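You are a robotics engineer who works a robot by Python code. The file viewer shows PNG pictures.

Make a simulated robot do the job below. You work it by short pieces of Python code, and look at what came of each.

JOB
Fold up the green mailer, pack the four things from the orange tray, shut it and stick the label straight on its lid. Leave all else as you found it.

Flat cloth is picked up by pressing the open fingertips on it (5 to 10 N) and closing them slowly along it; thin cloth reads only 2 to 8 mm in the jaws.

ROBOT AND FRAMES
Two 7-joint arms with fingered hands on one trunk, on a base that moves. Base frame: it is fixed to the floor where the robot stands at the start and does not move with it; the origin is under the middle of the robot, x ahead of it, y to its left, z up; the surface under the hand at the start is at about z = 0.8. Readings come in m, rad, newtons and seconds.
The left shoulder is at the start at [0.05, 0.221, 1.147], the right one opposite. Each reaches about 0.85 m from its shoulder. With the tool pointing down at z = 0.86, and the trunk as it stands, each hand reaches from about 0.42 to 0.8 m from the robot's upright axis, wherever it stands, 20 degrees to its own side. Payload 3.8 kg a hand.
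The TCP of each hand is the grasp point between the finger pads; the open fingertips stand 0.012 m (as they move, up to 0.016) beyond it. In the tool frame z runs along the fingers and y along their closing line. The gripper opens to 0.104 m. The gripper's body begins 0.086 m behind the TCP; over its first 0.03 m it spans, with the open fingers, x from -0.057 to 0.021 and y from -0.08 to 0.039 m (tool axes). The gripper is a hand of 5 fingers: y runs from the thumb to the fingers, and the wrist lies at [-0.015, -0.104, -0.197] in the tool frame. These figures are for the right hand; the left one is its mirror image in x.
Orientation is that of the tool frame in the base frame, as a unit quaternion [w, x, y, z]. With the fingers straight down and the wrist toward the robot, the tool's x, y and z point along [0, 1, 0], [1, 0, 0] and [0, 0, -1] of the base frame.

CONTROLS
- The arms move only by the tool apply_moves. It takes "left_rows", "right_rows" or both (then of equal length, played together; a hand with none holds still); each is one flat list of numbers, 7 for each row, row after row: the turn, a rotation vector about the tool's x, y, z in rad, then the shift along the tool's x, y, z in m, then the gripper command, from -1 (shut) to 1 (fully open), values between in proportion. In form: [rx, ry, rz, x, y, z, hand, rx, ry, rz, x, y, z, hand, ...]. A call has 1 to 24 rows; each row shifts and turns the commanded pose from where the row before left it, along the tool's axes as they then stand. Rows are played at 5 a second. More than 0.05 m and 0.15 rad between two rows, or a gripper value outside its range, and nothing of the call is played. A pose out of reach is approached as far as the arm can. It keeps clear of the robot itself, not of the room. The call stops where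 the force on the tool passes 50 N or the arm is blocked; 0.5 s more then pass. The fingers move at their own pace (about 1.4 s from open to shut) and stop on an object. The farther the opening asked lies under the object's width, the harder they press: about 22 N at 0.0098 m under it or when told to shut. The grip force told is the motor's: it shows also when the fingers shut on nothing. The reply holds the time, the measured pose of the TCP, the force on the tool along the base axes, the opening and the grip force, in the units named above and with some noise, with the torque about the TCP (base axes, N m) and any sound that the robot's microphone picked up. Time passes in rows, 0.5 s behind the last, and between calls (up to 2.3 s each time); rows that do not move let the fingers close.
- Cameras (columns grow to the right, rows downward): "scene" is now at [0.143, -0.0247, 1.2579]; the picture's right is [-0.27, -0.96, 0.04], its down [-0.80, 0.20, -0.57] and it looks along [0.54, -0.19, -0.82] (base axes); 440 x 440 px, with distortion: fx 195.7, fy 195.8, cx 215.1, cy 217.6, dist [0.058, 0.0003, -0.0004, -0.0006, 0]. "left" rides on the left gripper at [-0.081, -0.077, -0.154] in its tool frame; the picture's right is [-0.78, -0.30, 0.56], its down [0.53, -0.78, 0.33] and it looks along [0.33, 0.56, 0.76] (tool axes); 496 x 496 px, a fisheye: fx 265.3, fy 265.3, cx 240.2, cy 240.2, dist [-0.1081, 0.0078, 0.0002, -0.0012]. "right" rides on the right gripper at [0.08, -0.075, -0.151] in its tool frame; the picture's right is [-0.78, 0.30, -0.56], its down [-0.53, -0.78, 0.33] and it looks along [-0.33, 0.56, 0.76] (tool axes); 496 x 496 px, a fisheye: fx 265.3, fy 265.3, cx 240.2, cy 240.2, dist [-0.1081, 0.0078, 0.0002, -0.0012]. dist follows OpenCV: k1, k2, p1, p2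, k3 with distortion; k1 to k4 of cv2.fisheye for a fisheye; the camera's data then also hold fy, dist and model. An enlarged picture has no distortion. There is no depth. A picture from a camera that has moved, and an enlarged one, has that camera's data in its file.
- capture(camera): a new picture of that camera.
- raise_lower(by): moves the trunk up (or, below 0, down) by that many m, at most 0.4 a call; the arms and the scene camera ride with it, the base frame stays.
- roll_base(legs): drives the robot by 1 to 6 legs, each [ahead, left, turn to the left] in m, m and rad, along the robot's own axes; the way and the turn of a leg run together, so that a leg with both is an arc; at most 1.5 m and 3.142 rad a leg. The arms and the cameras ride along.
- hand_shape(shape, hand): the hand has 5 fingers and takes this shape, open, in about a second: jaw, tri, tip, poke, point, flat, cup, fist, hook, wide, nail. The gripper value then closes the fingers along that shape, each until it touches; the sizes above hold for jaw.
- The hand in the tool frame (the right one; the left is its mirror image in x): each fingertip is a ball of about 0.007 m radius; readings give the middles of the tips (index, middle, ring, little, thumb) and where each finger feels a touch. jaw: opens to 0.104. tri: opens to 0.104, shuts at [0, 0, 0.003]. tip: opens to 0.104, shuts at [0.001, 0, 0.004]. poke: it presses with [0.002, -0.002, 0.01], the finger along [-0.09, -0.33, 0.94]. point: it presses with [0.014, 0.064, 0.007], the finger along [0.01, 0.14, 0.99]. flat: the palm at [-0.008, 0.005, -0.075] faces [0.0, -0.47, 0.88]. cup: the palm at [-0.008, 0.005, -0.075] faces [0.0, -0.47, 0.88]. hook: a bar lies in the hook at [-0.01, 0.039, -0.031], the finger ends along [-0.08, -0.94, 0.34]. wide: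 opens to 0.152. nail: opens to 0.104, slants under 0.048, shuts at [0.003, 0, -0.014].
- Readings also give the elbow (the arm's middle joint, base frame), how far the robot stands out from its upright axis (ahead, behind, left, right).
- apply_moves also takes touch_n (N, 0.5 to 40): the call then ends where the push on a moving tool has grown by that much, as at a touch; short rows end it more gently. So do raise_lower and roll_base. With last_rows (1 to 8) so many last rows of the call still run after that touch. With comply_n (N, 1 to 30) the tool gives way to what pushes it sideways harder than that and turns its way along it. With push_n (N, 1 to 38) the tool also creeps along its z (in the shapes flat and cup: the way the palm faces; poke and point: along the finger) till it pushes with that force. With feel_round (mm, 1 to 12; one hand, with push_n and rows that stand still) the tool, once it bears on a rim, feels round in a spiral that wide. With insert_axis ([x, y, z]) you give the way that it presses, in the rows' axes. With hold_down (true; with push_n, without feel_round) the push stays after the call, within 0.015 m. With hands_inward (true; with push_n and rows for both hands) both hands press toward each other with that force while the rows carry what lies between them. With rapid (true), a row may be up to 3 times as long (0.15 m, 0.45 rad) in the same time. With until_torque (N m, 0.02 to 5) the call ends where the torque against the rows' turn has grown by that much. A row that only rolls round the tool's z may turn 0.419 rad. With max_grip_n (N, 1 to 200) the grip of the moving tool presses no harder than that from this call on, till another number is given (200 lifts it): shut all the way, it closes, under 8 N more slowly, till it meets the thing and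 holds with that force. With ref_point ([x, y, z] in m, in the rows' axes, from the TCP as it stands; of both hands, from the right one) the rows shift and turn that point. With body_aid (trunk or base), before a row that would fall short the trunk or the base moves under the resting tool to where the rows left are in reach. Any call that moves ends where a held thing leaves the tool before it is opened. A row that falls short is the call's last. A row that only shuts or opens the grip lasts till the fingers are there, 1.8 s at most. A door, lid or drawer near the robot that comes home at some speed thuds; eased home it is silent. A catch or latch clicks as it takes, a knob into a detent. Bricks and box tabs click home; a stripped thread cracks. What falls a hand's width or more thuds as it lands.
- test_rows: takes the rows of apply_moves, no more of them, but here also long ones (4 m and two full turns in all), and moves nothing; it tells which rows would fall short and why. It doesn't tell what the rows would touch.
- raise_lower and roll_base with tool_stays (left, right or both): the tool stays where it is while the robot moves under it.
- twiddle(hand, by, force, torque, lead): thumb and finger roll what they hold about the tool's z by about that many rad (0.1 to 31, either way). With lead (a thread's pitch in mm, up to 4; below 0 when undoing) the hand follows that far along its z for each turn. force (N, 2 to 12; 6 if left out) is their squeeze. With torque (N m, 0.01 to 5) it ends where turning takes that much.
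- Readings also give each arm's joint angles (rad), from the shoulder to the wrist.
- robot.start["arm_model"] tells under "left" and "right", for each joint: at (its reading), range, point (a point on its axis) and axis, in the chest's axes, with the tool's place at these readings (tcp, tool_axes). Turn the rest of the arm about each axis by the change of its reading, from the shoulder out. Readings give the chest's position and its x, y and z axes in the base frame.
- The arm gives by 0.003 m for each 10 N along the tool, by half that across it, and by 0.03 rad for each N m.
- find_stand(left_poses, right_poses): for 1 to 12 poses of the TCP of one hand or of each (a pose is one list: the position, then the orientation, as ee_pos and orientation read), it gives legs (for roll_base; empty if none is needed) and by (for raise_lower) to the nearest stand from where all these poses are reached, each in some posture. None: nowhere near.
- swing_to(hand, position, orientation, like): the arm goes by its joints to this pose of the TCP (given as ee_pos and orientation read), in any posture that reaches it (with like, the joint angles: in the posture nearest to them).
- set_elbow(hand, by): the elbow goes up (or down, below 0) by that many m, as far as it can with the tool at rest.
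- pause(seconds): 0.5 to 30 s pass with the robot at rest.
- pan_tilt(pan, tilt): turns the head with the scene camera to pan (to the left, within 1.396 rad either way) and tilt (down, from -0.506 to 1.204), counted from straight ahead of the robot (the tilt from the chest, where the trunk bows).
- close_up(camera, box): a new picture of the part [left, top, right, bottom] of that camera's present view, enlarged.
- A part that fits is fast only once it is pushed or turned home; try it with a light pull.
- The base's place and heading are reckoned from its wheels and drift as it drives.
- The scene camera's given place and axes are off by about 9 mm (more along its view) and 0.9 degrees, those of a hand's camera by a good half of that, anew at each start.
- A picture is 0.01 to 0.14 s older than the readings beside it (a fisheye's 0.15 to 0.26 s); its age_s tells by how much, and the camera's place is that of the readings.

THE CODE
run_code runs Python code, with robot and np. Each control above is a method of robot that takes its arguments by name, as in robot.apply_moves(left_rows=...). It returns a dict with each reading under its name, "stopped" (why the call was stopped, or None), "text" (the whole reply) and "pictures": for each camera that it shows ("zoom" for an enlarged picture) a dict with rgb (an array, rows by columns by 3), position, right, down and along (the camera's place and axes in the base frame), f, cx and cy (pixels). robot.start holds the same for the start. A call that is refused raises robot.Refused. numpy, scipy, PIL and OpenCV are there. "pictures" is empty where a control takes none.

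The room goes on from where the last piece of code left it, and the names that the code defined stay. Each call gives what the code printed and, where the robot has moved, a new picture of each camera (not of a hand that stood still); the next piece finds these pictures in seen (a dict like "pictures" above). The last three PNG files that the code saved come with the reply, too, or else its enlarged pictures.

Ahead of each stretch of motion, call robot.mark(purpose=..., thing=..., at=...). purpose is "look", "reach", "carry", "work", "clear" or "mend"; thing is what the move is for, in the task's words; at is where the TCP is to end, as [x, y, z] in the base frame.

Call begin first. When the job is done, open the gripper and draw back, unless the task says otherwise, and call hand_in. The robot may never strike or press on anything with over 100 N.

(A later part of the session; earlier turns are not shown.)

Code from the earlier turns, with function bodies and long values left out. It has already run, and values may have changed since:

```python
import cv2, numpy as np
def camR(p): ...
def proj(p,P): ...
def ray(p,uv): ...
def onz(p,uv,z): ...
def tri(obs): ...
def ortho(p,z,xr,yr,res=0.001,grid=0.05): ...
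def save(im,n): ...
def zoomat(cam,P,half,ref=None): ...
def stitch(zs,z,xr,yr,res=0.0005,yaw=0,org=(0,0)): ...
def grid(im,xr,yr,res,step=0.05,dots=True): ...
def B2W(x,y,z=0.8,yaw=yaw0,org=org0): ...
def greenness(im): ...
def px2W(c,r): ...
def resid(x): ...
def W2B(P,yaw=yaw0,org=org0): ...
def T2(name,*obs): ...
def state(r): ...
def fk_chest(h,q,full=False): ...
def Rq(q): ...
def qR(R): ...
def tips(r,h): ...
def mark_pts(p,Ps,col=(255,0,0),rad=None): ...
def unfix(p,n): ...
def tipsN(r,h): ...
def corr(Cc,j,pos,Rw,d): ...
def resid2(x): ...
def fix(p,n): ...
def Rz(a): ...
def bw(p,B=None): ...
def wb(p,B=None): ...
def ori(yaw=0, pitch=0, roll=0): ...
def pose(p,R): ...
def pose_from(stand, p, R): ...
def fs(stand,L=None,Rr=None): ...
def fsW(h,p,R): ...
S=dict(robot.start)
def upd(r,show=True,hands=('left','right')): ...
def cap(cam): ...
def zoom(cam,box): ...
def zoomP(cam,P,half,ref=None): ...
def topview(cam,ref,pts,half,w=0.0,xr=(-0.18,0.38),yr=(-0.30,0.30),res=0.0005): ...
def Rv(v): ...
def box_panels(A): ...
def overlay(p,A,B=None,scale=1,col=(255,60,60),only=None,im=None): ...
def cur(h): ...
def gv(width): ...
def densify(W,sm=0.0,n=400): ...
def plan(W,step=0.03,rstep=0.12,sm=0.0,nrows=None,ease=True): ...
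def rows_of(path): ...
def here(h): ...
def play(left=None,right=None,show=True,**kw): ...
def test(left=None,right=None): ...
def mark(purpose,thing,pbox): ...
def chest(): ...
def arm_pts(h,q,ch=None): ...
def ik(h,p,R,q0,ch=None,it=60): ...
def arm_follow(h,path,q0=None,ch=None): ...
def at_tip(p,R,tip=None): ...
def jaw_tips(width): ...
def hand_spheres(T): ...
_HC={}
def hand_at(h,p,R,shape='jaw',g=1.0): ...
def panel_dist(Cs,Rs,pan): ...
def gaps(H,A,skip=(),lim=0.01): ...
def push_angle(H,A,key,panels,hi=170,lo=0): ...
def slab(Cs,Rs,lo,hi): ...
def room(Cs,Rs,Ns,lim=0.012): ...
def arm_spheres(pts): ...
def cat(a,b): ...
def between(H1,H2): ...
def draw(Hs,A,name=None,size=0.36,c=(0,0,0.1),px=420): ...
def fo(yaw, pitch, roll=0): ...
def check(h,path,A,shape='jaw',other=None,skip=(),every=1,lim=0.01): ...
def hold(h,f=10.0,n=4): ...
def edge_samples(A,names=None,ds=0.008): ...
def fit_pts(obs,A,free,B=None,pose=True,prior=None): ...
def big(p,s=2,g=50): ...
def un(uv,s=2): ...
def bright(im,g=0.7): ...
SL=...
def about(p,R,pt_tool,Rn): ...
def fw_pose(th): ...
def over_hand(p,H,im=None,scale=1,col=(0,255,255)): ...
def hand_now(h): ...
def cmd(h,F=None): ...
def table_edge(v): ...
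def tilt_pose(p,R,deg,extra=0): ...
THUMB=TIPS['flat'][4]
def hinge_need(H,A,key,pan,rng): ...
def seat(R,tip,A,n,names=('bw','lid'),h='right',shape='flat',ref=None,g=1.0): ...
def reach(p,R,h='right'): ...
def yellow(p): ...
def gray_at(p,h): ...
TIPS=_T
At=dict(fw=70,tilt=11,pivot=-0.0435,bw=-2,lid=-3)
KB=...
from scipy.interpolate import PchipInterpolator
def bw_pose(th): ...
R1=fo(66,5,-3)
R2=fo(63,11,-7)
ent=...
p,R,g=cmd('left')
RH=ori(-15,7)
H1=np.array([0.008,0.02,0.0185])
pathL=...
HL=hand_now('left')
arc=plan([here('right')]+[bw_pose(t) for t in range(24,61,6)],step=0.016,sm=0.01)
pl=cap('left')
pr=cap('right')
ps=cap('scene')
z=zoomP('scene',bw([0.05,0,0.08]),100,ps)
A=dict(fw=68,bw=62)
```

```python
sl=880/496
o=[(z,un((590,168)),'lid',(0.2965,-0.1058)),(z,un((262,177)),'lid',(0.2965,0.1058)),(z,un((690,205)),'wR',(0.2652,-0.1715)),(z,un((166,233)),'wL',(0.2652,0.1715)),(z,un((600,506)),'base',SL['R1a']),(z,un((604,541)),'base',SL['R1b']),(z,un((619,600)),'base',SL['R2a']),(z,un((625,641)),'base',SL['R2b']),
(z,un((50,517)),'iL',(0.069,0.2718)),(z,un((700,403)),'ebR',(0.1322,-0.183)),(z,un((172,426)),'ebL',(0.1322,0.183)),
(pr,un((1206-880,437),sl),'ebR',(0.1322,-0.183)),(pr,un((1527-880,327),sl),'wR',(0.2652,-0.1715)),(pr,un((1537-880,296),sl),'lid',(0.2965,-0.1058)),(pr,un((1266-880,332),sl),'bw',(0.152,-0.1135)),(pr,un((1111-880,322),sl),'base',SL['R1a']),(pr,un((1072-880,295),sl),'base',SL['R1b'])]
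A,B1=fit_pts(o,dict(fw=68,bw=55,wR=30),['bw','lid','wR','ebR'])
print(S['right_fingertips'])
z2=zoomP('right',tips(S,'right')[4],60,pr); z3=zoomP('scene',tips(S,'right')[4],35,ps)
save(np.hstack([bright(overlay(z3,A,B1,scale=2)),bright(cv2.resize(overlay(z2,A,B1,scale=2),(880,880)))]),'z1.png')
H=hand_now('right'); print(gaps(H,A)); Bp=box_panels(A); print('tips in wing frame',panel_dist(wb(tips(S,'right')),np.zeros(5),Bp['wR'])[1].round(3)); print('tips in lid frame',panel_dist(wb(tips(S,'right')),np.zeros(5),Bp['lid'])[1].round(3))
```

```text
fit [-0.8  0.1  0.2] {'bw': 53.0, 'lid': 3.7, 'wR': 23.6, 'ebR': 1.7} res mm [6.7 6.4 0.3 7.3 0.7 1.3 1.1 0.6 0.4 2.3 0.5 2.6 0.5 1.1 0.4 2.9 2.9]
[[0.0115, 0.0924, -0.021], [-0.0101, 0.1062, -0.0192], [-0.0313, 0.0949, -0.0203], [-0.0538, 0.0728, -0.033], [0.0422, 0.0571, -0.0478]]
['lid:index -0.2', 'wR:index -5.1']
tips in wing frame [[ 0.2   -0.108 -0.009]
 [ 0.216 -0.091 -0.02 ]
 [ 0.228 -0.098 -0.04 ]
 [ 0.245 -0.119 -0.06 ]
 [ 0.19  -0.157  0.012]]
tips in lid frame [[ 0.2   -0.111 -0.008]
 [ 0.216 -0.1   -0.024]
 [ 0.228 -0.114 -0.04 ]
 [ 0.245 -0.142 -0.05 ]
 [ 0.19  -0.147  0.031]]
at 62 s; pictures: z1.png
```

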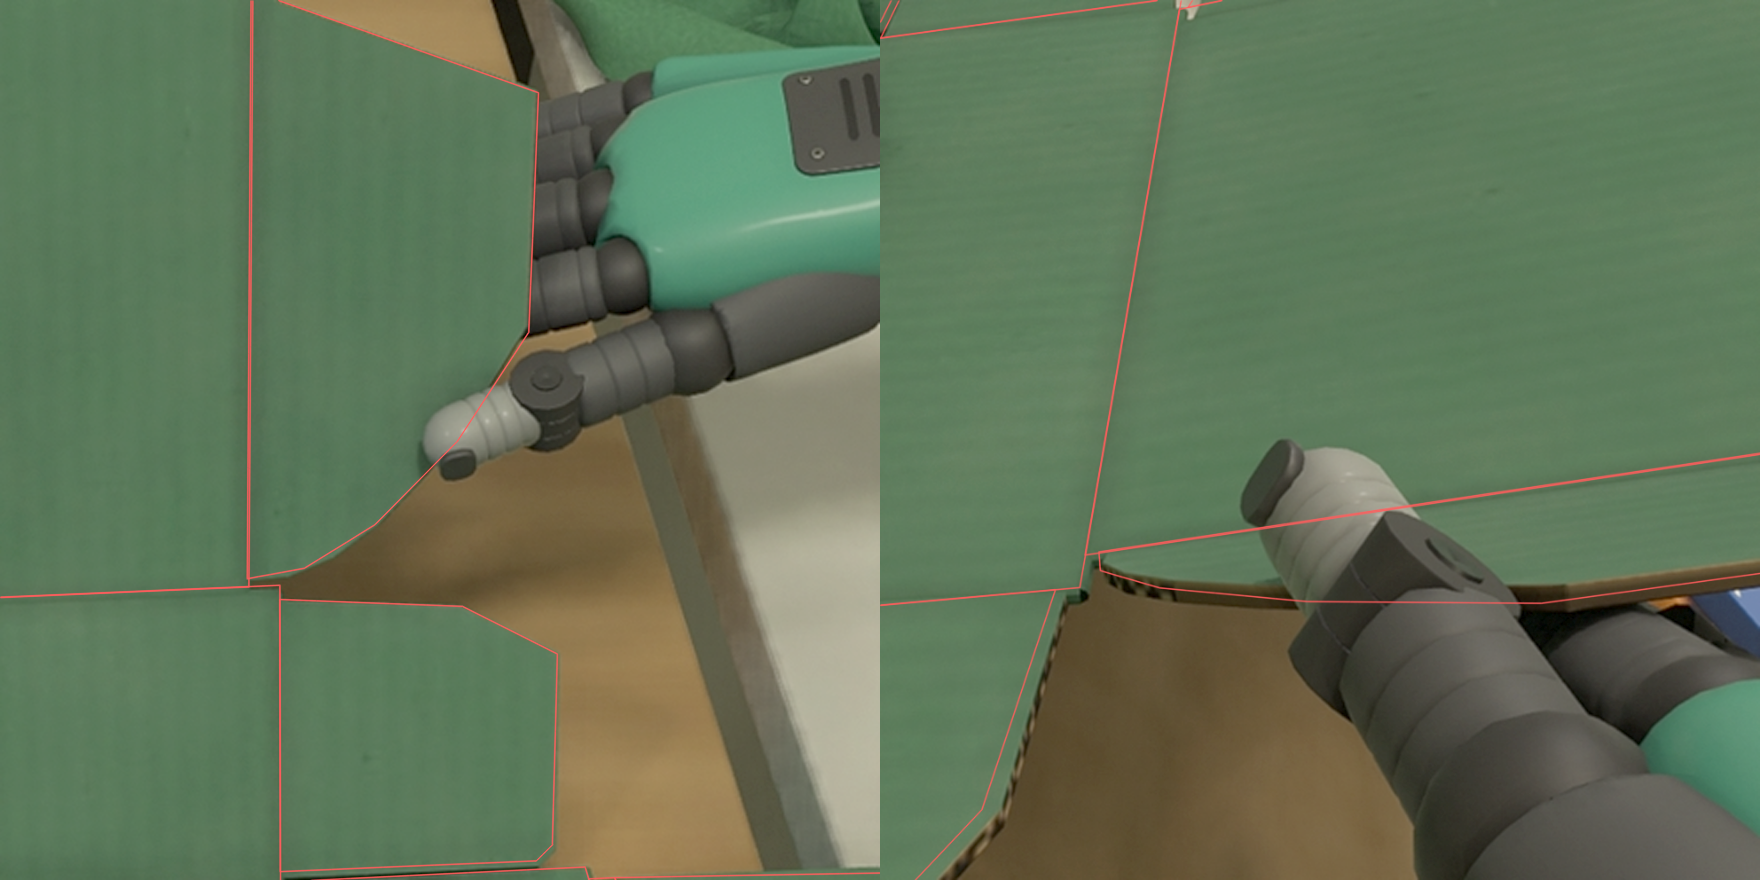

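```python
TIPS['flat']=np.array([[0.0118,0.0945,-0.023],[-0.0101,0.1062,-0.0192],[-0.032,0.096,-0.021],[-0.054,0.073,-0.034],[0.0415,0.056,-0.0475]]); _HC.clear()
def fork(p,R):
    H=hand_at('right',p,R,'flat'); fi=H[2]!='thumb'; Hf=(H[0][fi],H[1][fi],H[2][fi]); Ht=(H[0][~fi],H[1][~fi],H[2][~fi])
    a=push_angle(Hf,{},'bw',['bw','lid'],hi=165); th=a[0]
    ok=[w_ for w_ in range(-20,60,2) if panel_dist(Hf[0],Hf[1],box_panels({'bw':th,'wR':w_})['wR'])[0].min()>0 and panel_dist(Ht[0],Ht[1],box_panels({'bw':th,'wR':w_})['wR'])[0].min()>0]
    return th,a[1:3],a[3].round(3),ok,gaps(H,{'bw':th,'fw':70},('bw','lid','wR'))
KB=np.array([[53,0.176,-0.100,0.101,80,15,-7],[65,0.160,-0.094,0.110,84,13,0],[80,0.128,-0.09,0.122,86,10,5],[95,0.095,-0.088,0.128,86,8,8],[112,0.060,-0.088,0.122,86,7,5],[130,0.026,-0.088,0.102,86,6,0],[146,0.002,-0.088,0.072,86,6,-5]])
fKB=PchipInterpolator(KB[:,0],KB[:,1:])
print(fork(*cur('right')))
for th in (58,65,72,80,88,95,104,112,121,130,138,146):
    p,R,_=bw_pose(th); print(th,fork(p,R),round(reach(p,R),3))
```

```text
(np.float64(56.0), ('lid', np.str_('index')), array([ 0.202, -0.104, -0.007]), [44, 46, 48, 50, 52, 54, 56, 58], [])
58 (np.float64(60.0), ('lid', np.str_('index')), array([ 0.205, -0.11 , -0.006]), [46, 48, 50, 52, 54, 56, 58], []) 0.589
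65 (np.float64(66.0), ('lid', np.str_('index')), array([ 0.206, -0.107, -0.008]), [46, 48, 50, 52, 54, 56, 58], []) 0.588
72 (np.float64(73.0), ('lid', np.str_('index')), array([ 0.209, -0.108, -0.008]), [14, 48, 50, 52, 54, 56, 58], []) 0.58
80 (np.float64(81.0), ('lid', np.str_('index')), array([ 0.211, -0.106, -0.008]), [10, 12, 50, 52, 54, 56, 58], []) 0.565
88 (np.float64(89.0), ('lid', np.str_('index')), array([ 0.208, -0.098, -0.008]), [2, 4, 6, 8, 48, 50, 52, 54, 56, 58], []) 0.548
95 (np.float64(95.0), ('lid', np.str_('index')), array([ 0.209, -0.098, -0.007]), [0, 2, 4, 50, 52, 54, 56, 58], []) 0.533
104 (np.float64(103.0), ('lid', np.str_('index')), array([ 0.209, -0.098, -0.007]), [-4, -2, 0, 46, 48, 50, 52, 54, 56, 58], []) 0.513
112 (np.float64(111.0), ('lid', np.str_('index')), array([ 0.208, -0.098, -0.009]), [-10, -8, -6, 38, 40, 42, 44, 46, 48, 50, 52, 54, 56, 58], []) 0.496
121 (np.float64(119.0), ('lid', np.str_('index')), array([ 0.206, -0.098, -0.007]), [-14, -12, -10, 32, 34, 36, 38, 40, 42, 44, 46, 48, 50, 52, 54, 56, 58], []) 0.477
130 (np.float64(128.0), ('lid', np.str_('index')), array([ 0.203, -0.098, -0.007]), [-18, -16, -14, 24, 26, 28, 30, 32, 34, 36, 38, 40, 42, 44, 46, 48, 50, 52, 54, 56, 58], []) 0.46
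138 (np.float64(137.0), ('lid', np.str_('index')), array([ 0.2  , -0.099, -0.008]), [-20, 14, 16, 18, 20, 22, 24, 26, 28, 30, 32, 34, 36, 38, 40, 42, 44, 46, 48, 50, 52, 54, 56, 58], []) 0.449
146 (np.float64(147.0), ('lid', np.str_('index')), array([ 0.196, -0.094, -0.008]), [4, 6, 8, 10, 12, 14, 16, 18, 20, 22, 24, 26, 28, 30, 32, 34, 36, 38, 40, 42, 44, 46, 48, 50, 52, 54, 56, 58], []) 0.44
at 62 s; pictures: none, as the robot has not moved
```

```python
KB=np.array([[53,0.176,-0.100,0.101,80,15,-7],[65,0.160,-0.094,0.110,84,13,0],[80,0.128,-0.09,0.122,86,10,3],[95,0.095,-0.088,0.128,85,9,0],[112,0.058,-0.088,0.122,79,10,-12],[130,0.020,-0.088,0.104,72,12,-26],[146,-0.008,-0.088,0.080,66,13,-38]])
fKB=PchipInterpolator(KB[:,0],KB[:,1:])
for th in (80,88,95,100,112,121,130,138,146):
    p,R,_=bw_pose(th); print(th,fork(p,R),room(*hand_at('right',p,R,'flat')))
arc=plan([here('right')]+[bw_pose(t) for t in (60,65,72,80,88,95,100)],step=0.016,sm=0.01)
print(between(hand_at('right',*arc[-1][:2],'flat'),hand_now('left')))
r=play(right=arc+[arc[-1]]*2)
pl=cap('left'); pr=cap('right'); ps=cap('scene'); z=zoomP('scene',bw([0.05,0,0.1]),110,ps)
A=dict(fw=68,bw=100)
save(np.hstack([bright(overlay(z,A,scale=2)),bright(cv2.resize(overlay(pr,A,scale=2),(880,880)))]),'z1.png')
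```

```text
80 (np.float64(81.0), ('lid', np.str_('index')), array([ 0.21 , -0.107, -0.008]), [10, 12, 48, 50, 52, 54, 56, 58], []) []
88 (np.float64(89.0), ('lid', np.str_('index')), array([ 0.212, -0.105, -0.009]), [4, 6, 8, 48, 50, 52, 54, 56, 58], []) []
95 (np.float64(95.0), ('lid', np.str_('index')), array([ 0.206, -0.098, -0.007]), [6, 8, 50, 52, 54, 56, 58], []) []
100 (np.float64(100.0), ('lid', np.str_('index')), array([ 0.205, -0.098, -0.007]), [2, 4, 6, 48, 50, 52, 54, 56, 58], []) []
112 (np.float64(113.0), ('lid', np.str_('index')), array([ 0.202, -0.097, -0.008]), [0, 2, 4, 50, 52, 54, 56, 58], []) []
121 (np.float64(123.0), ('lid', np.str_('index')), array([ 0.201, -0.097, -0.009]), [-2, 0, 2, 50, 52, 54, 56, 58], []) []
130 (np.float64(133.0), ('lid', np.str_('index')), array([ 0.2  , -0.096, -0.008]), [-2, 0, 2, 52, 54, 56, 58], []) []
138 (np.float64(142.0), ('lid', np.str_('index')), array([ 0.2  , -0.096, -0.009]), [-4, 50, 52, 54, 56, 58], []) []
146 (np.float64(151.0), ('lid', np.str_('index')), array([ 0.201, -0.096, -0.009]), [-8, 48, 50, 52, 54, 56, 58], ['efR:thumb 9.6']) []
index-palm 100
t 64.6 stopped: None
  left box [0.0111 0.0212 0.0139] F [ 2.6383  2.6114 20.7   ] w 0.0001 gf 22.4 q [0.597, 0.546, -0.934, 2.1, 0.11, -1.36, 0.88]
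  right box [ 0.0672 -0.1868  0.091 ] F [ 1.1639 -0.3679  0.7   ] w 0.096 gf 0.1 q [0.86, 0.606, -0.442, 1.449, 1.529, -1.552, -1.129]
  | left_mean force: [3.05, 2.25, 21.05]
  | right_mean force: [1.17, -1.11, -0.28]
  | right_touch: [[0.0203, 0.0886, -0.045], -, -, -, [0.0205, 0.0263, -0.0662]]
  | right joints allow a turn about the tool's z of: [2.443, -2.094]
  err right [ 1.1457  1.7608 -0.125 ] mm 0.4 deg
at 65 s; pictures: scene, right, z1.png
```

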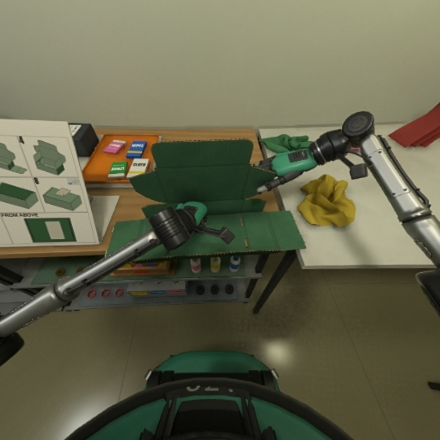

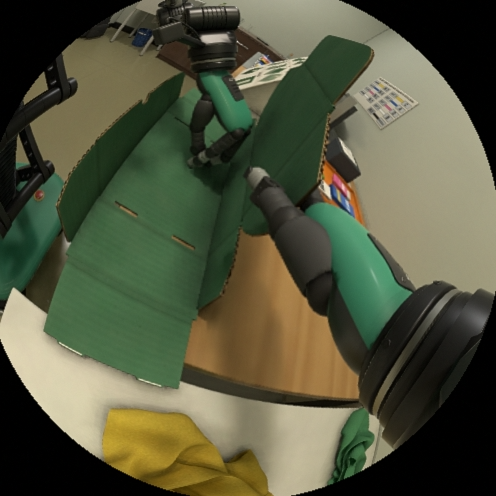

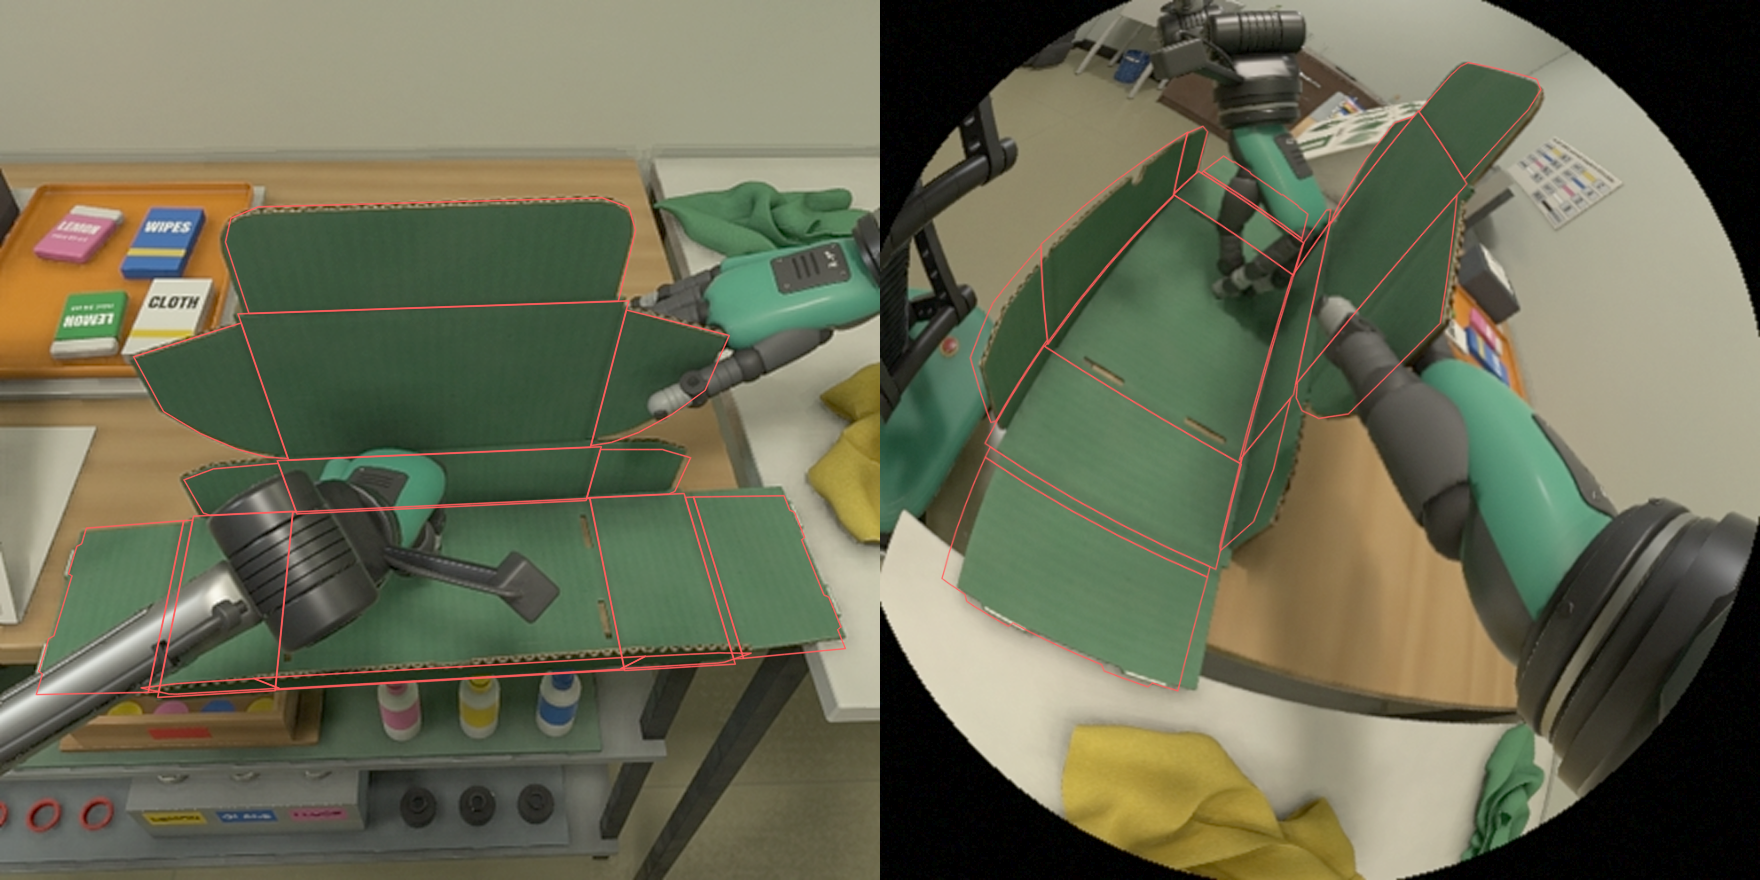

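```python
o=[(z,un((583,515)),'base',SL['R1a']),(z,un((588,548)),'base',SL['R1b']),(z,un((602,600)),'base',SL['R2a']),(z,un((608,636)),'base',SL['R2b']),(z,un((81,530)),'iL',(0.069,0.2718)),(z,un((781,487)),'iR',(0.069,-0.2718)),(z,un((843,638)),'iR',(-0.069,-0.2718)),
(z,un((131,354)),'wL',(0.2652,0.1715)),(z,un((239,313)),'lid',(0.2965,0.1058)),(z,un((627,299)),'lid',(0.2965,-0.1058)),(z,un((687,449)),'ebR',(0.1322,-0.183)),(z,un((180,475)),'ebL',(0.1322,0.183)),(z,un((730,334)),'wR',(0.2652,-0.1715)),(z,un((752,650)),'efR',(-0.1322,-0.183))]
A,B1=fit_pts(o,dict(fw=68,bw=98),['bw','lid','wR','fw'])
BOX=B1; print([table_edge(v) for v in (-0.19,0,0.22)])
HS=np.array([0.02,0.223,0.016]); RS=ori(-22,0); gS=gv(0.056)
Hs=hand_at('left',HS-[0,0,0.004],RS,'jaw',gS); print(room(*Hs,lim=0.03),[(t,gaps(Hs,{'bw':t,'fw':70},('iL','sL','oL'),0.02)) for t in (45,70,90,110,130,145)])
back=plan([here('right')]+[bw_pose(t) for t in (92,80,65,53)]+[(at_tip([0.198,-0.10,0.083],fo(77,16,-12)),fo(77,16,-12),1)],step=0.02,sm=0.01)
p,R,g=cmd('left',np.array([0,0,35.0])); c=cur('left')[0]
hop=plan([(p,R,g),(c+[0,0.003,0.02],R,g),(np.array([0.018,0.19,0.036]),RS,gS),(HS+[0,0,0.012],RS,gS),(HS,RS,gS)],step=0.03,sm=0.015)
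check('left',hop,dict(fw=70,bw=45),'jaw'); test(left=hop)
```

```text
fit [ 2.7 -0.   0.9] {'bw': 97.2, 'lid': 4.6, 'wR': 3.8, 'fw': 64.5} res mm [0.4 2.5 0.2 1.1 2.  1.7 0.7 1.4 1.3 1.3 0.7 1.9 2.2 0.4]
[np.float64(-0.05441411642227922), np.float64(-0.04478303599027708), np.float64(-0.03363125864795882)]
['bench:middle -1.6', 'card:palm 17.6'] [(45, []), (70, ['ebL:index 18.8']), (90, ['ebL:index 9.3']), (110, ['ebL:index 6.5']), (130, ['wL:cam 19.9', 'ebL:index 8.8']), (145, ['ebL:index 10.9'])]
0 [0.009 0.021 0.004] ['base:thumb -7.0'] ['bench:index -6.5']  [ 0.59  0.55 -0.94  2.08  0.09 -1.34  0.89] 
1 [0.009 0.022 0.018] ['base:index 3.5'] ['bench:index 5.5']  [ 0.6   0.55 -0.93  2.11  0.12 -1.37  0.88] 
2 [0.01  0.041 0.034] [] []  [ 0.61  0.6  -0.88  2.16  0.2  -1.39  0.84] 
3 [0.011 0.07  0.034] [] []  [ 0.59  0.7  -0.82  2.19  0.3  -1.35  0.8 ] 
4 [0.013 0.1   0.035] [] []  [ 0.57  0.8  -0.76  2.21  0.41 -1.3   0.76] 
5 [0.015 0.13  0.035] [] []  [ 0.55  0.89 -0.71  2.21  0.52 -1.24  0.71] 
6 [0.016 0.159 0.036] [] []  [ 0.52  0.99 -0.65  2.2   0.63 -1.18  0.65] 
7 [0.018 0.189 0.036] [] []  [ 0.5   1.08 -0.61  2.19  0.74 -1.12  0.58] 
8 [0.02  0.218 0.029] [] []  [ 0.44  1.18 -0.57  2.16  0.81 -1.02  0.54] 
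9 [0.02  0.223 0.016] ['oL:index 7.3', 'sL:index 2.3', 'iL:middle 0.4'] ['bench:middle 2.4']  [ 0.42  1.18 -0.57  2.14  0.8  -0.98  0.54] 
TEST 9 rows: every row is in reach
left fingertips at the last pose, as now bent (base frame): [[0.474, 0.072, 0.812], [0.487, 0.084, 0.813], [0.498, 0.096, 0.815], [0.51, 0.105, 0.827], [0.484, 0.073, 0.817]]
at 65 s; pictures: scene
```

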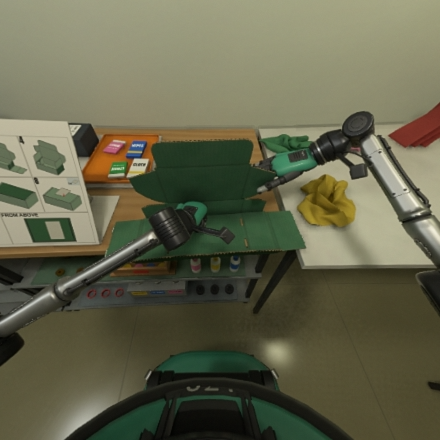

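```python
mark('work','green mailer',back[-1][0])
r=play(right=back+[back[-1]]*2)
Fr=np.array(S['right_mean force'])@Rz(BOX['yaw']); print('right force',Fr)
pr=cap('right'); ps=cap('scene'); z=zoomP('scene',bw([0.05,0,0.08]),100,ps)
A=dict(fw=66,bw=46)
save(np.hstack([bright(overlay(z,A,scale=2)),bright(cv2.resize(overlay(pr,A,scale=2),(880,880)))]),'z1.png')
```

```text
t 67.1 stopped: None
  left box [0.0087 0.0212 0.0139] F [ 1.1994  3.6934 23.3   ] w 0.0001 gf 22.1 q [0.597, 0.548, -0.934, 2.1, 0.11, -1.356, 0.88]
  right box [ 0.178  -0.1947  0.0351] F [-2.3393 -3.7185  0.9   ] w 0.096 gf 0.1 q [1.122, 0.34, -0.461, 0.695, 1.489, -1.388, -1.641]
  | left_mean force: [2.75, 2.24, 22.56]
  | right_mean force: [0.82, -1.53, 4.91]
  | right_touch: [[0.0173, 0.0605, -0.0636], -, -, -, [0.0408, 0.0562, -0.0471]]
  | right joints allow a turn about the tool's z of: [3.665, -0.175]
  err right [-2.1253  0.6625  0.4532] mm 1.1 deg
right force [ 1.2212 -1.2337  4.91  ]
at 67 s; pictures: scene, right, z1.png
```

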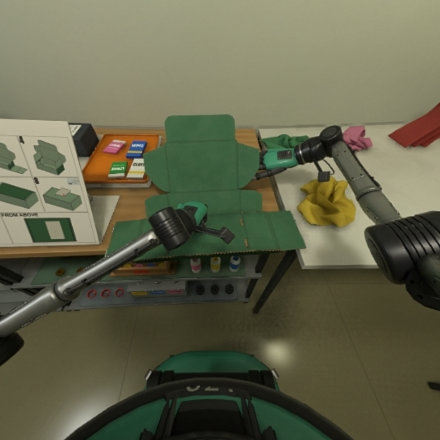

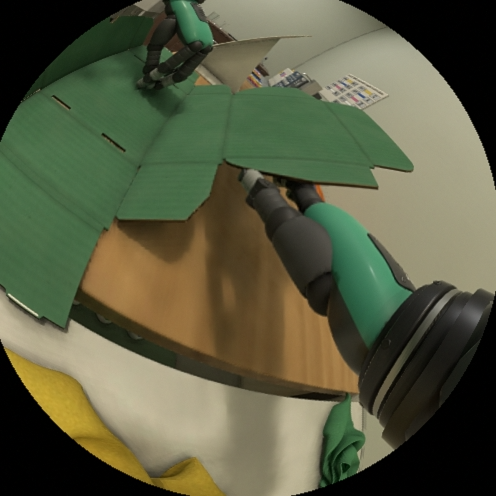

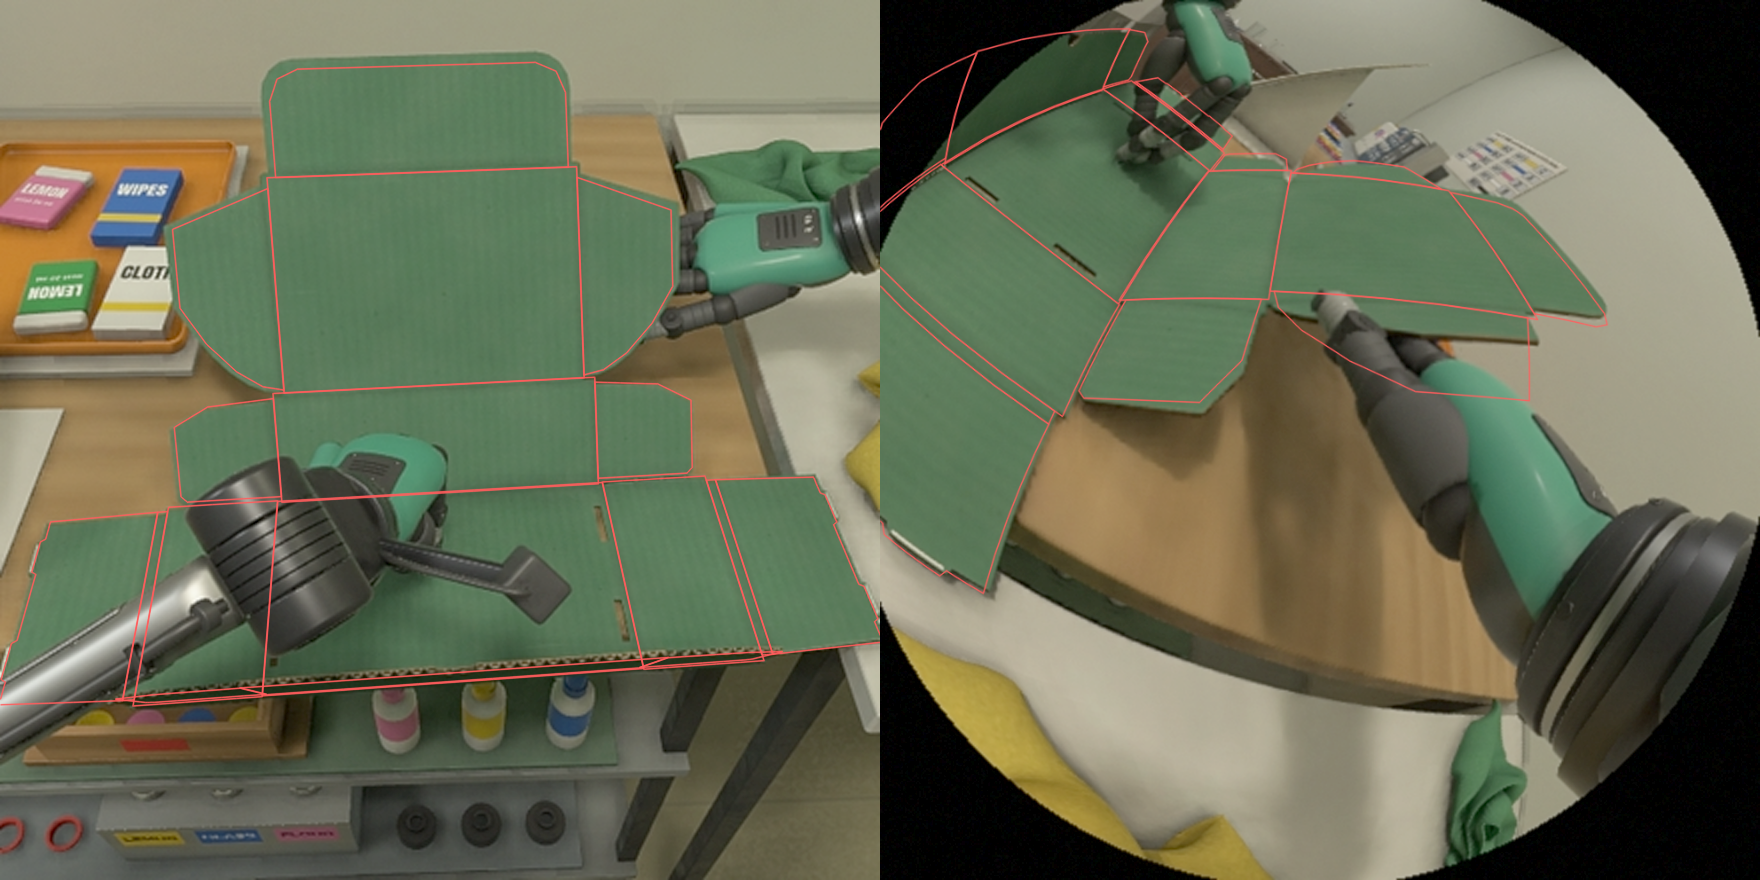

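```python
r=upd(robot.pause(seconds=0.6)); print(np.array(S['right_mean force'])@Rz(BOX['yaw']), S['right_fingertips'])
pr=cap('right'); ps=cap('scene'); z=zoomP('scene',bw([0.05,0,0.08]),100,ps); z2=zoomP('right',tips(S,'right')[4],90,pr)
save(np.hstack([bright(big(z)),bright(cv2.resize(big(z2),(880,880)))]),'z1.png')
```

```text
t 68.0 stopped: None
  left box [0.0087 0.0211 0.0139] F [ 0.6387  2.0669 23.3   ] w 0.0001 gf 21.8 q [0.597, 0.548, -0.934, 2.1, 0.112, -1.358, 0.88]
  right box [ 0.1798 -0.1952  0.0336] F [ 1.6728 -1.0685 -0.3   ] w 0.0 gf 0.0 q [1.11, 0.346, -0.463, 0.721, 1.482, -1.372, -1.635]
  | left_mean force: [2.19, 2.61, 22.31]
  | right_mean force: [0.16, -0.49, -0.12]
  | right_touch: [-, -, -, -, [0.0477, 0.0631, -0.0466]]
[ 0.2927 -0.4243 -0.12  ] [[0.0133, 0.0976, -0.0267], [-0.0101, 0.1062, -0.0192], [-0.0313, 0.0949, -0.0203], [-0.0542, 0.0732, -0.0328], [0.0394, 0.0571, -0.0472]]
at 68 s; pictures: scene, z1.png
```

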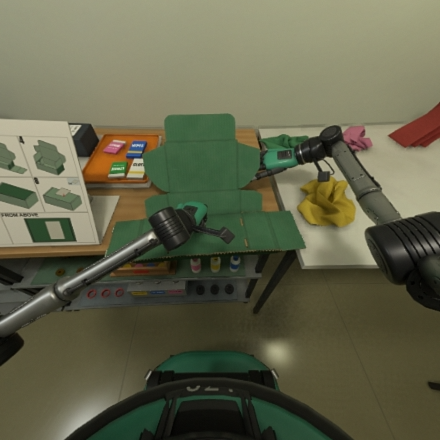

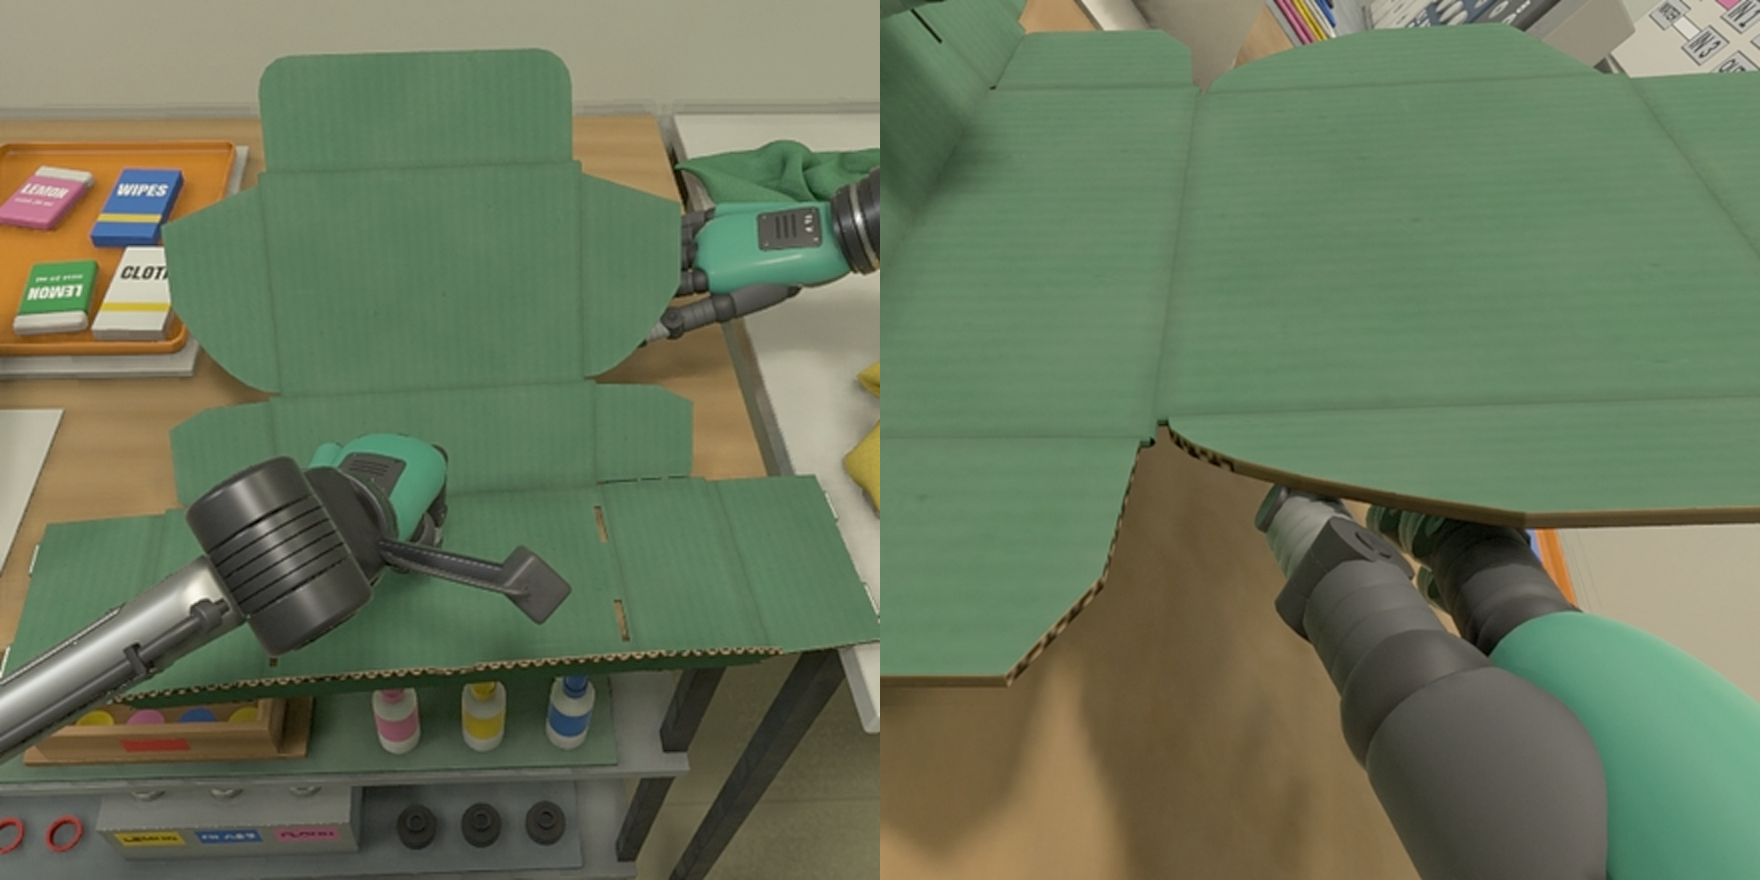

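```python
HS=np.array([0.02,0.226,0.0165])
p,R,g=cmd('left',np.array([0,0,35.0])); c=cur('left')[0]
hop=plan([(p,R,g),(c+[0,0.003,0.02],R,g),(np.array([0.018,0.19,0.036]),RS,gS),(HS+[0,0,0.012],RS,gS),(HS,RS,gS)],step=0.03,sm=0.015)
mark('reach','green mailer',HS)
r=play(left=hop)
r=hold('left',26.0,6); print(S['left_fingertips'],wb(tips(S,'left')))
pl=cap('left'); pr=cap('right'); ps=cap('scene'); z=zoomP('scene',bw([0.05,0,0.08]),105,ps)
A=dict(fw=66,bw=48,wR=15)
save(np.hstack([bright(overlay(z,A,scale=2)),bright(cv2.resize(overlay(pl,A,scale=2),(880,880)))]),'z1.png')
```

```text
t 70.7 stopped: None
  left box [0.0162 0.2272 0.0154] F [-0.3835 -0.1137  0.1   ] w 0.0553 gf 0.0 q [0.396, 1.185, -0.557, 2.147, 0.81, -0.988, 0.525]
  right box [ 0.1809 -0.1952  0.0328] F [ 0.4225  0.3339 -0.6   ] w 0.0 gf 0.0 q [1.11, 0.344, -0.463, 0.714, 1.482, -1.372, -1.641]
  | left_touch: [[-0.0103, 0.0372, 0.0116], -, -, -, -]
  | left joints allow a turn about the tool's z of: [3.491, -2.269]
  err left [-3.8496  1.2185 -1.1   ] mm 1.0 deg
t 72.3 stopped: None
  left box [0.0182 0.2246 0.0137] F [-3.6901  2.2435 25.7   ] w 0.055 gf 0.0 q [0.387, 1.18, -0.557, 2.14, 0.789, -0.965, 0.527]
  right box [ 0.1799 -0.1961  0.035 ] F [ 0.4761 -0.9019 -1.1   ] w 0.0 gf 0.1 q [1.11, 0.344, -0.463, 0.712, 1.482, -1.37, -1.641]
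  | left_mean force: [-1.12, 1.78, 20.82]
  | left_touch: [[-0.0099, 0.0362, 0.0113], [0.0081, 0.033, 0.0114], -, -, [-0.0027, -0.0397, 0.0118]]
  | right_mean force: [0.46, -0.05, -0.34]
  | right_touch: [-, -, -, -, [0.0501, 0.0612, -0.0477]]
  | left joints allow a turn about the tool's z of: [3.491, -1.396]
[[-0.0057, 0.0343, 0.0044], [0.0108, 0.0345, 0.0042], [0.0277, 0.036, -0.0002], [0.0427, 0.0368, -0.0127], [0.0012, -0.0374, 0.0031]] [[ 0.0478  0.2064  0.0094]
 [ 0.0542  0.2216  0.0096]
 [ 0.062   0.2367  0.0141]
 [ 0.0683  0.2502  0.0267]
 [-0.016   0.2398  0.0105]]
at 72 s; pictures: scene, left, z1.png
```

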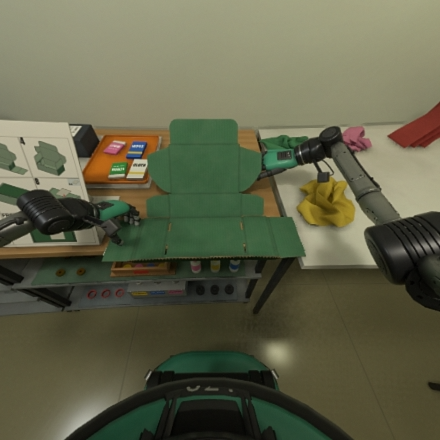

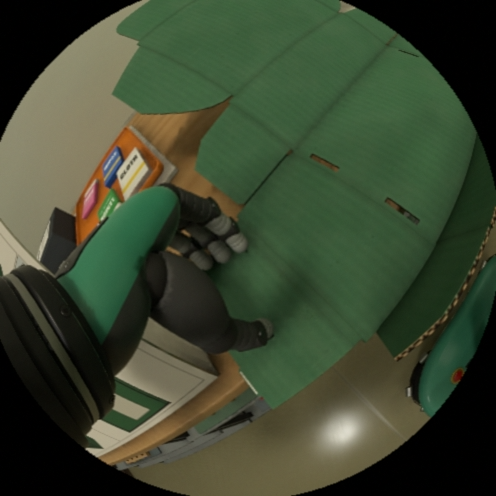

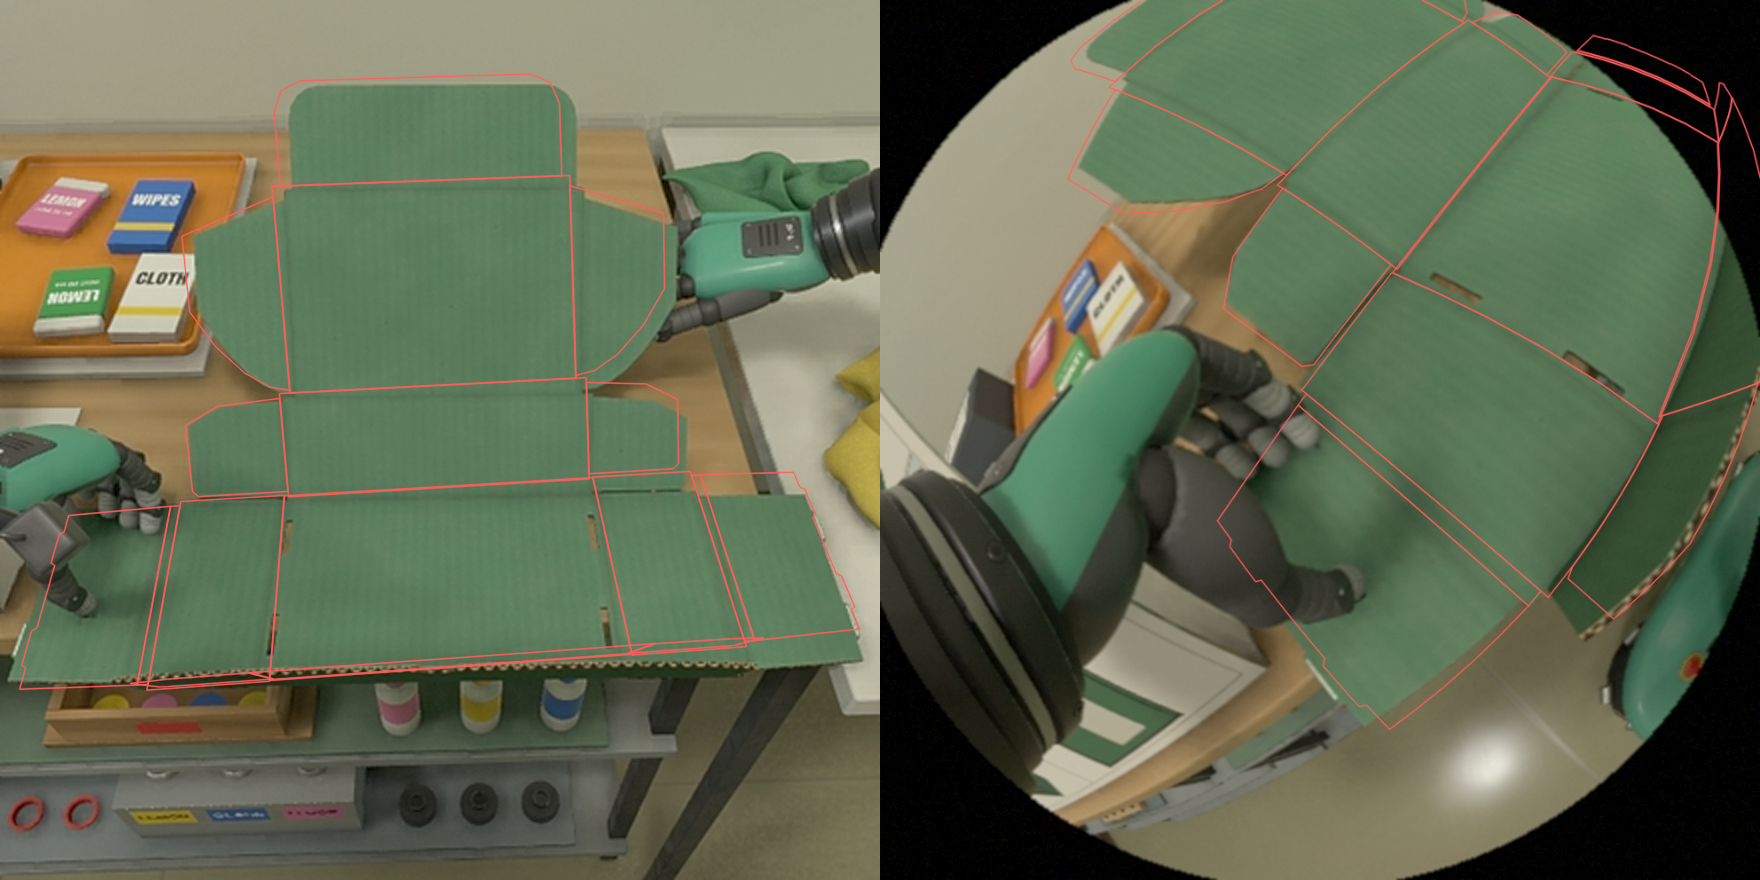

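```python
sl=880/496
o=[(z,un((591,514)),'base',SL['R1a']),(z,un((596,548)),'base',SL['R1b']),(z,un((604,606)),'base',SL['R2a']),(z,un((290,520)),'base',SL['L1a']),(z,un((286,553)),'base',SL['L1b']),(z,un((276,613)),'base',SL['L2a']),(z,un((806,495)),'iR',(0.069,-0.2718)),(z,un((861,660)),'iR',(-0.069,-0.2718)),(z,un((8,680)),'iL',(-0.069,0.2718)),
(z,un((196,232)),'wL',(0.2652,0.1715)),(z,un((283,187)),'lid',(0.2965,0.1058)),(z,un((585,187)),'lid',(0.2965,-0.1058)),(z,un((686,416)),'ebR',(0.1322,-0.183)),(z,un((189,426)),'ebL',(0.1322,0.183)),(z,un((675,226)),'wR',(0.2652,-0.1715)),
(pl,(311,155),'base',SL['L1a']),(pl,(339,167),'base',SL['L1b']),(pl,(387,200),'base',SL['L2a']),(pl,(419,221),'base',SL['L2b']),(pl,(113,93),'wL',(0.2652,0.1715)),(pl,un((1581-880,637),sl),'efL',(-0.1322,0.183))]
A,B1=fit_pts(o,dict(fw=68,bw=45),['bw','lid','wR','fw'])
BOX=B1; print([table_edge(v) for v in (-0.19,0,0.22)])
Bp=box_panels(A); print('tips in lid frame',panel_dist(wb(tips(S,'right')),np.zeros(5),Bp['lid'])[1].round(3))
KB=np.array([[45,0.197,-0.090,0.080,77,16,-10],[55,0.180,-0.075,0.092,81,14,2],[65,0.162,-0.068,0.102,85,12,12],[80,0.128,-0.065,0.114,87,10,24],[95,0.098,-0.065,0.118,88,9,28],[112,0.060,-0.065,0.114,88,9,24],[130,0.024,-0.065,0.096,87,9,18],[146,-0.002,-0.065,0.068,86,9,10]])
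fKB=PchipInterpolator(KB[:,0],KB[:,1:]); HL=hand_now('left')
for th in (45,50,55,65,80,95,112,130,138,146):
    p,R,_=bw_pose(th); H=hand_at('right',p,R,'flat')
    a1=push_angle(H,{'wR':8},'bw',['bw','lid','wR'],hi=165); a2=push_angle(H,{},'bw',['bw','lid'],hi=165)
    Xt=panel_dist((p+R@THUMB)[None],np.zeros(1),box_panels({'bw':a2[0]})['lid'])[1][0]
    print(th,a1[:3],a2[:3],a2[3].round(3),'thumb',Xt.round(3),gaps(H,{'bw':a1[0],'fw':68},('bw','lid','wR')),room(*H),round(reach(p,R),3),gaps(HL,{'bw':a1[0]},('iL','sL','oL')))
```

```text
fit [-8.3  3.1 -3.2] {'bw': 45.9, 'lid': 2.2, 'wR': 25.7, 'fw': 68.4} res mm [0.7 0.4 0.7 0.5 0.2 0.9 1.8 0.4 1.8 2.4 2.  0.6 0.1 2.5 0.9 1.2 3.  0.6 1.8 2.8 0.2]
[np.float64(-0.03532699521037277), np.float64(-0.036272627813477794), np.float64(-0.0373675708275994)]
tips in lid frame [[ 0.213 -0.099 -0.026]
 [ 0.229 -0.092 -0.043]
 [ 0.244 -0.106 -0.056]
 [ 0.263 -0.133 -0.062]
 [ 0.192 -0.14   0.003]]
45 (np.float64(61.0), 'wR', np.str_('thumb')) (np.float64(47.0), 'lid', np.str_('index')) [ 0.205 -0.111 -0.008] thumb [ 0.178 -0.135  0.014] [] [] 0.577 []
50 (np.float64(68.0), 'wR', np.str_('thumb')) (np.float64(54.0), 'lid', np.str_('index')) [ 0.207 -0.107 -0.01 ] thumb [ 0.185 -0.128  0.014] [] [] 0.58 []
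55 (np.float64(73.0), 'wR', np.str_('thumb')) (np.float64(59.0), 'lid', np.str_('index')) [ 0.213 -0.11  -0.009] thumb [ 0.193 -0.122  0.017] [] [] 0.582 []
65 (np.float64(81.0), 'wR', np.str_('thumb')) (np.float64(67.0), 'lid', np.str_('index')) [ 0.22  -0.107 -0.009] thumb [ 0.208 -0.116  0.02 ] [] [] 0.586 []
80 (np.float64(93.0), 'wR', np.str_('thumb')) (np.float64(92.0), 'lid', np.str_('thumb')) [ 0.229 -0.11  -0.007] thumb [ 0.229 -0.111 -0.01 ] [] [] 0.569 []
95 (np.float64(102.0), 'wR', np.str_('thumb')) (np.float64(101.0), 'lid', np.str_('thumb')) [ 0.239 -0.11  -0.005] thumb [ 0.238 -0.11  -0.008] [] [] 0.546 ['ebL:index 9.2']
112 (np.float64(115.0), 'lid', np.str_('thumb')) (np.float64(115.0), 'lid', np.str_('thumb')) [ 0.243 -0.111 -0.006] thumb [ 0.242 -0.111 -0.009] [] [] 0.505 ['ebL:index 8.6']
130 (np.float64(131.0), 'wR', np.str_('thumb')) (np.float64(130.0), 'lid', np.str_('thumb')) [ 0.243 -0.111 -0.004] thumb [ 0.242 -0.112 -0.007] [] [] 0.465 []
138 (np.float64(138.0), 'lid', np.str_('index')) (np.float64(138.0), 'lid', np.str_('index')) [ 0.202 -0.074 -0.008] thumb [ 0.241 -0.112 -0.009] [] [] 0.449 []
146 (np.float64(148.0), 'lid', np.str_('index')) (np.float64(148.0), 'lid', np.str_('index')) [ 0.2   -0.074 -0.009] thumb [ 0.238 -0.113 -0.014] [] [] 0.436 []
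at 72 s; pictures: none, as the robot has not moved
```

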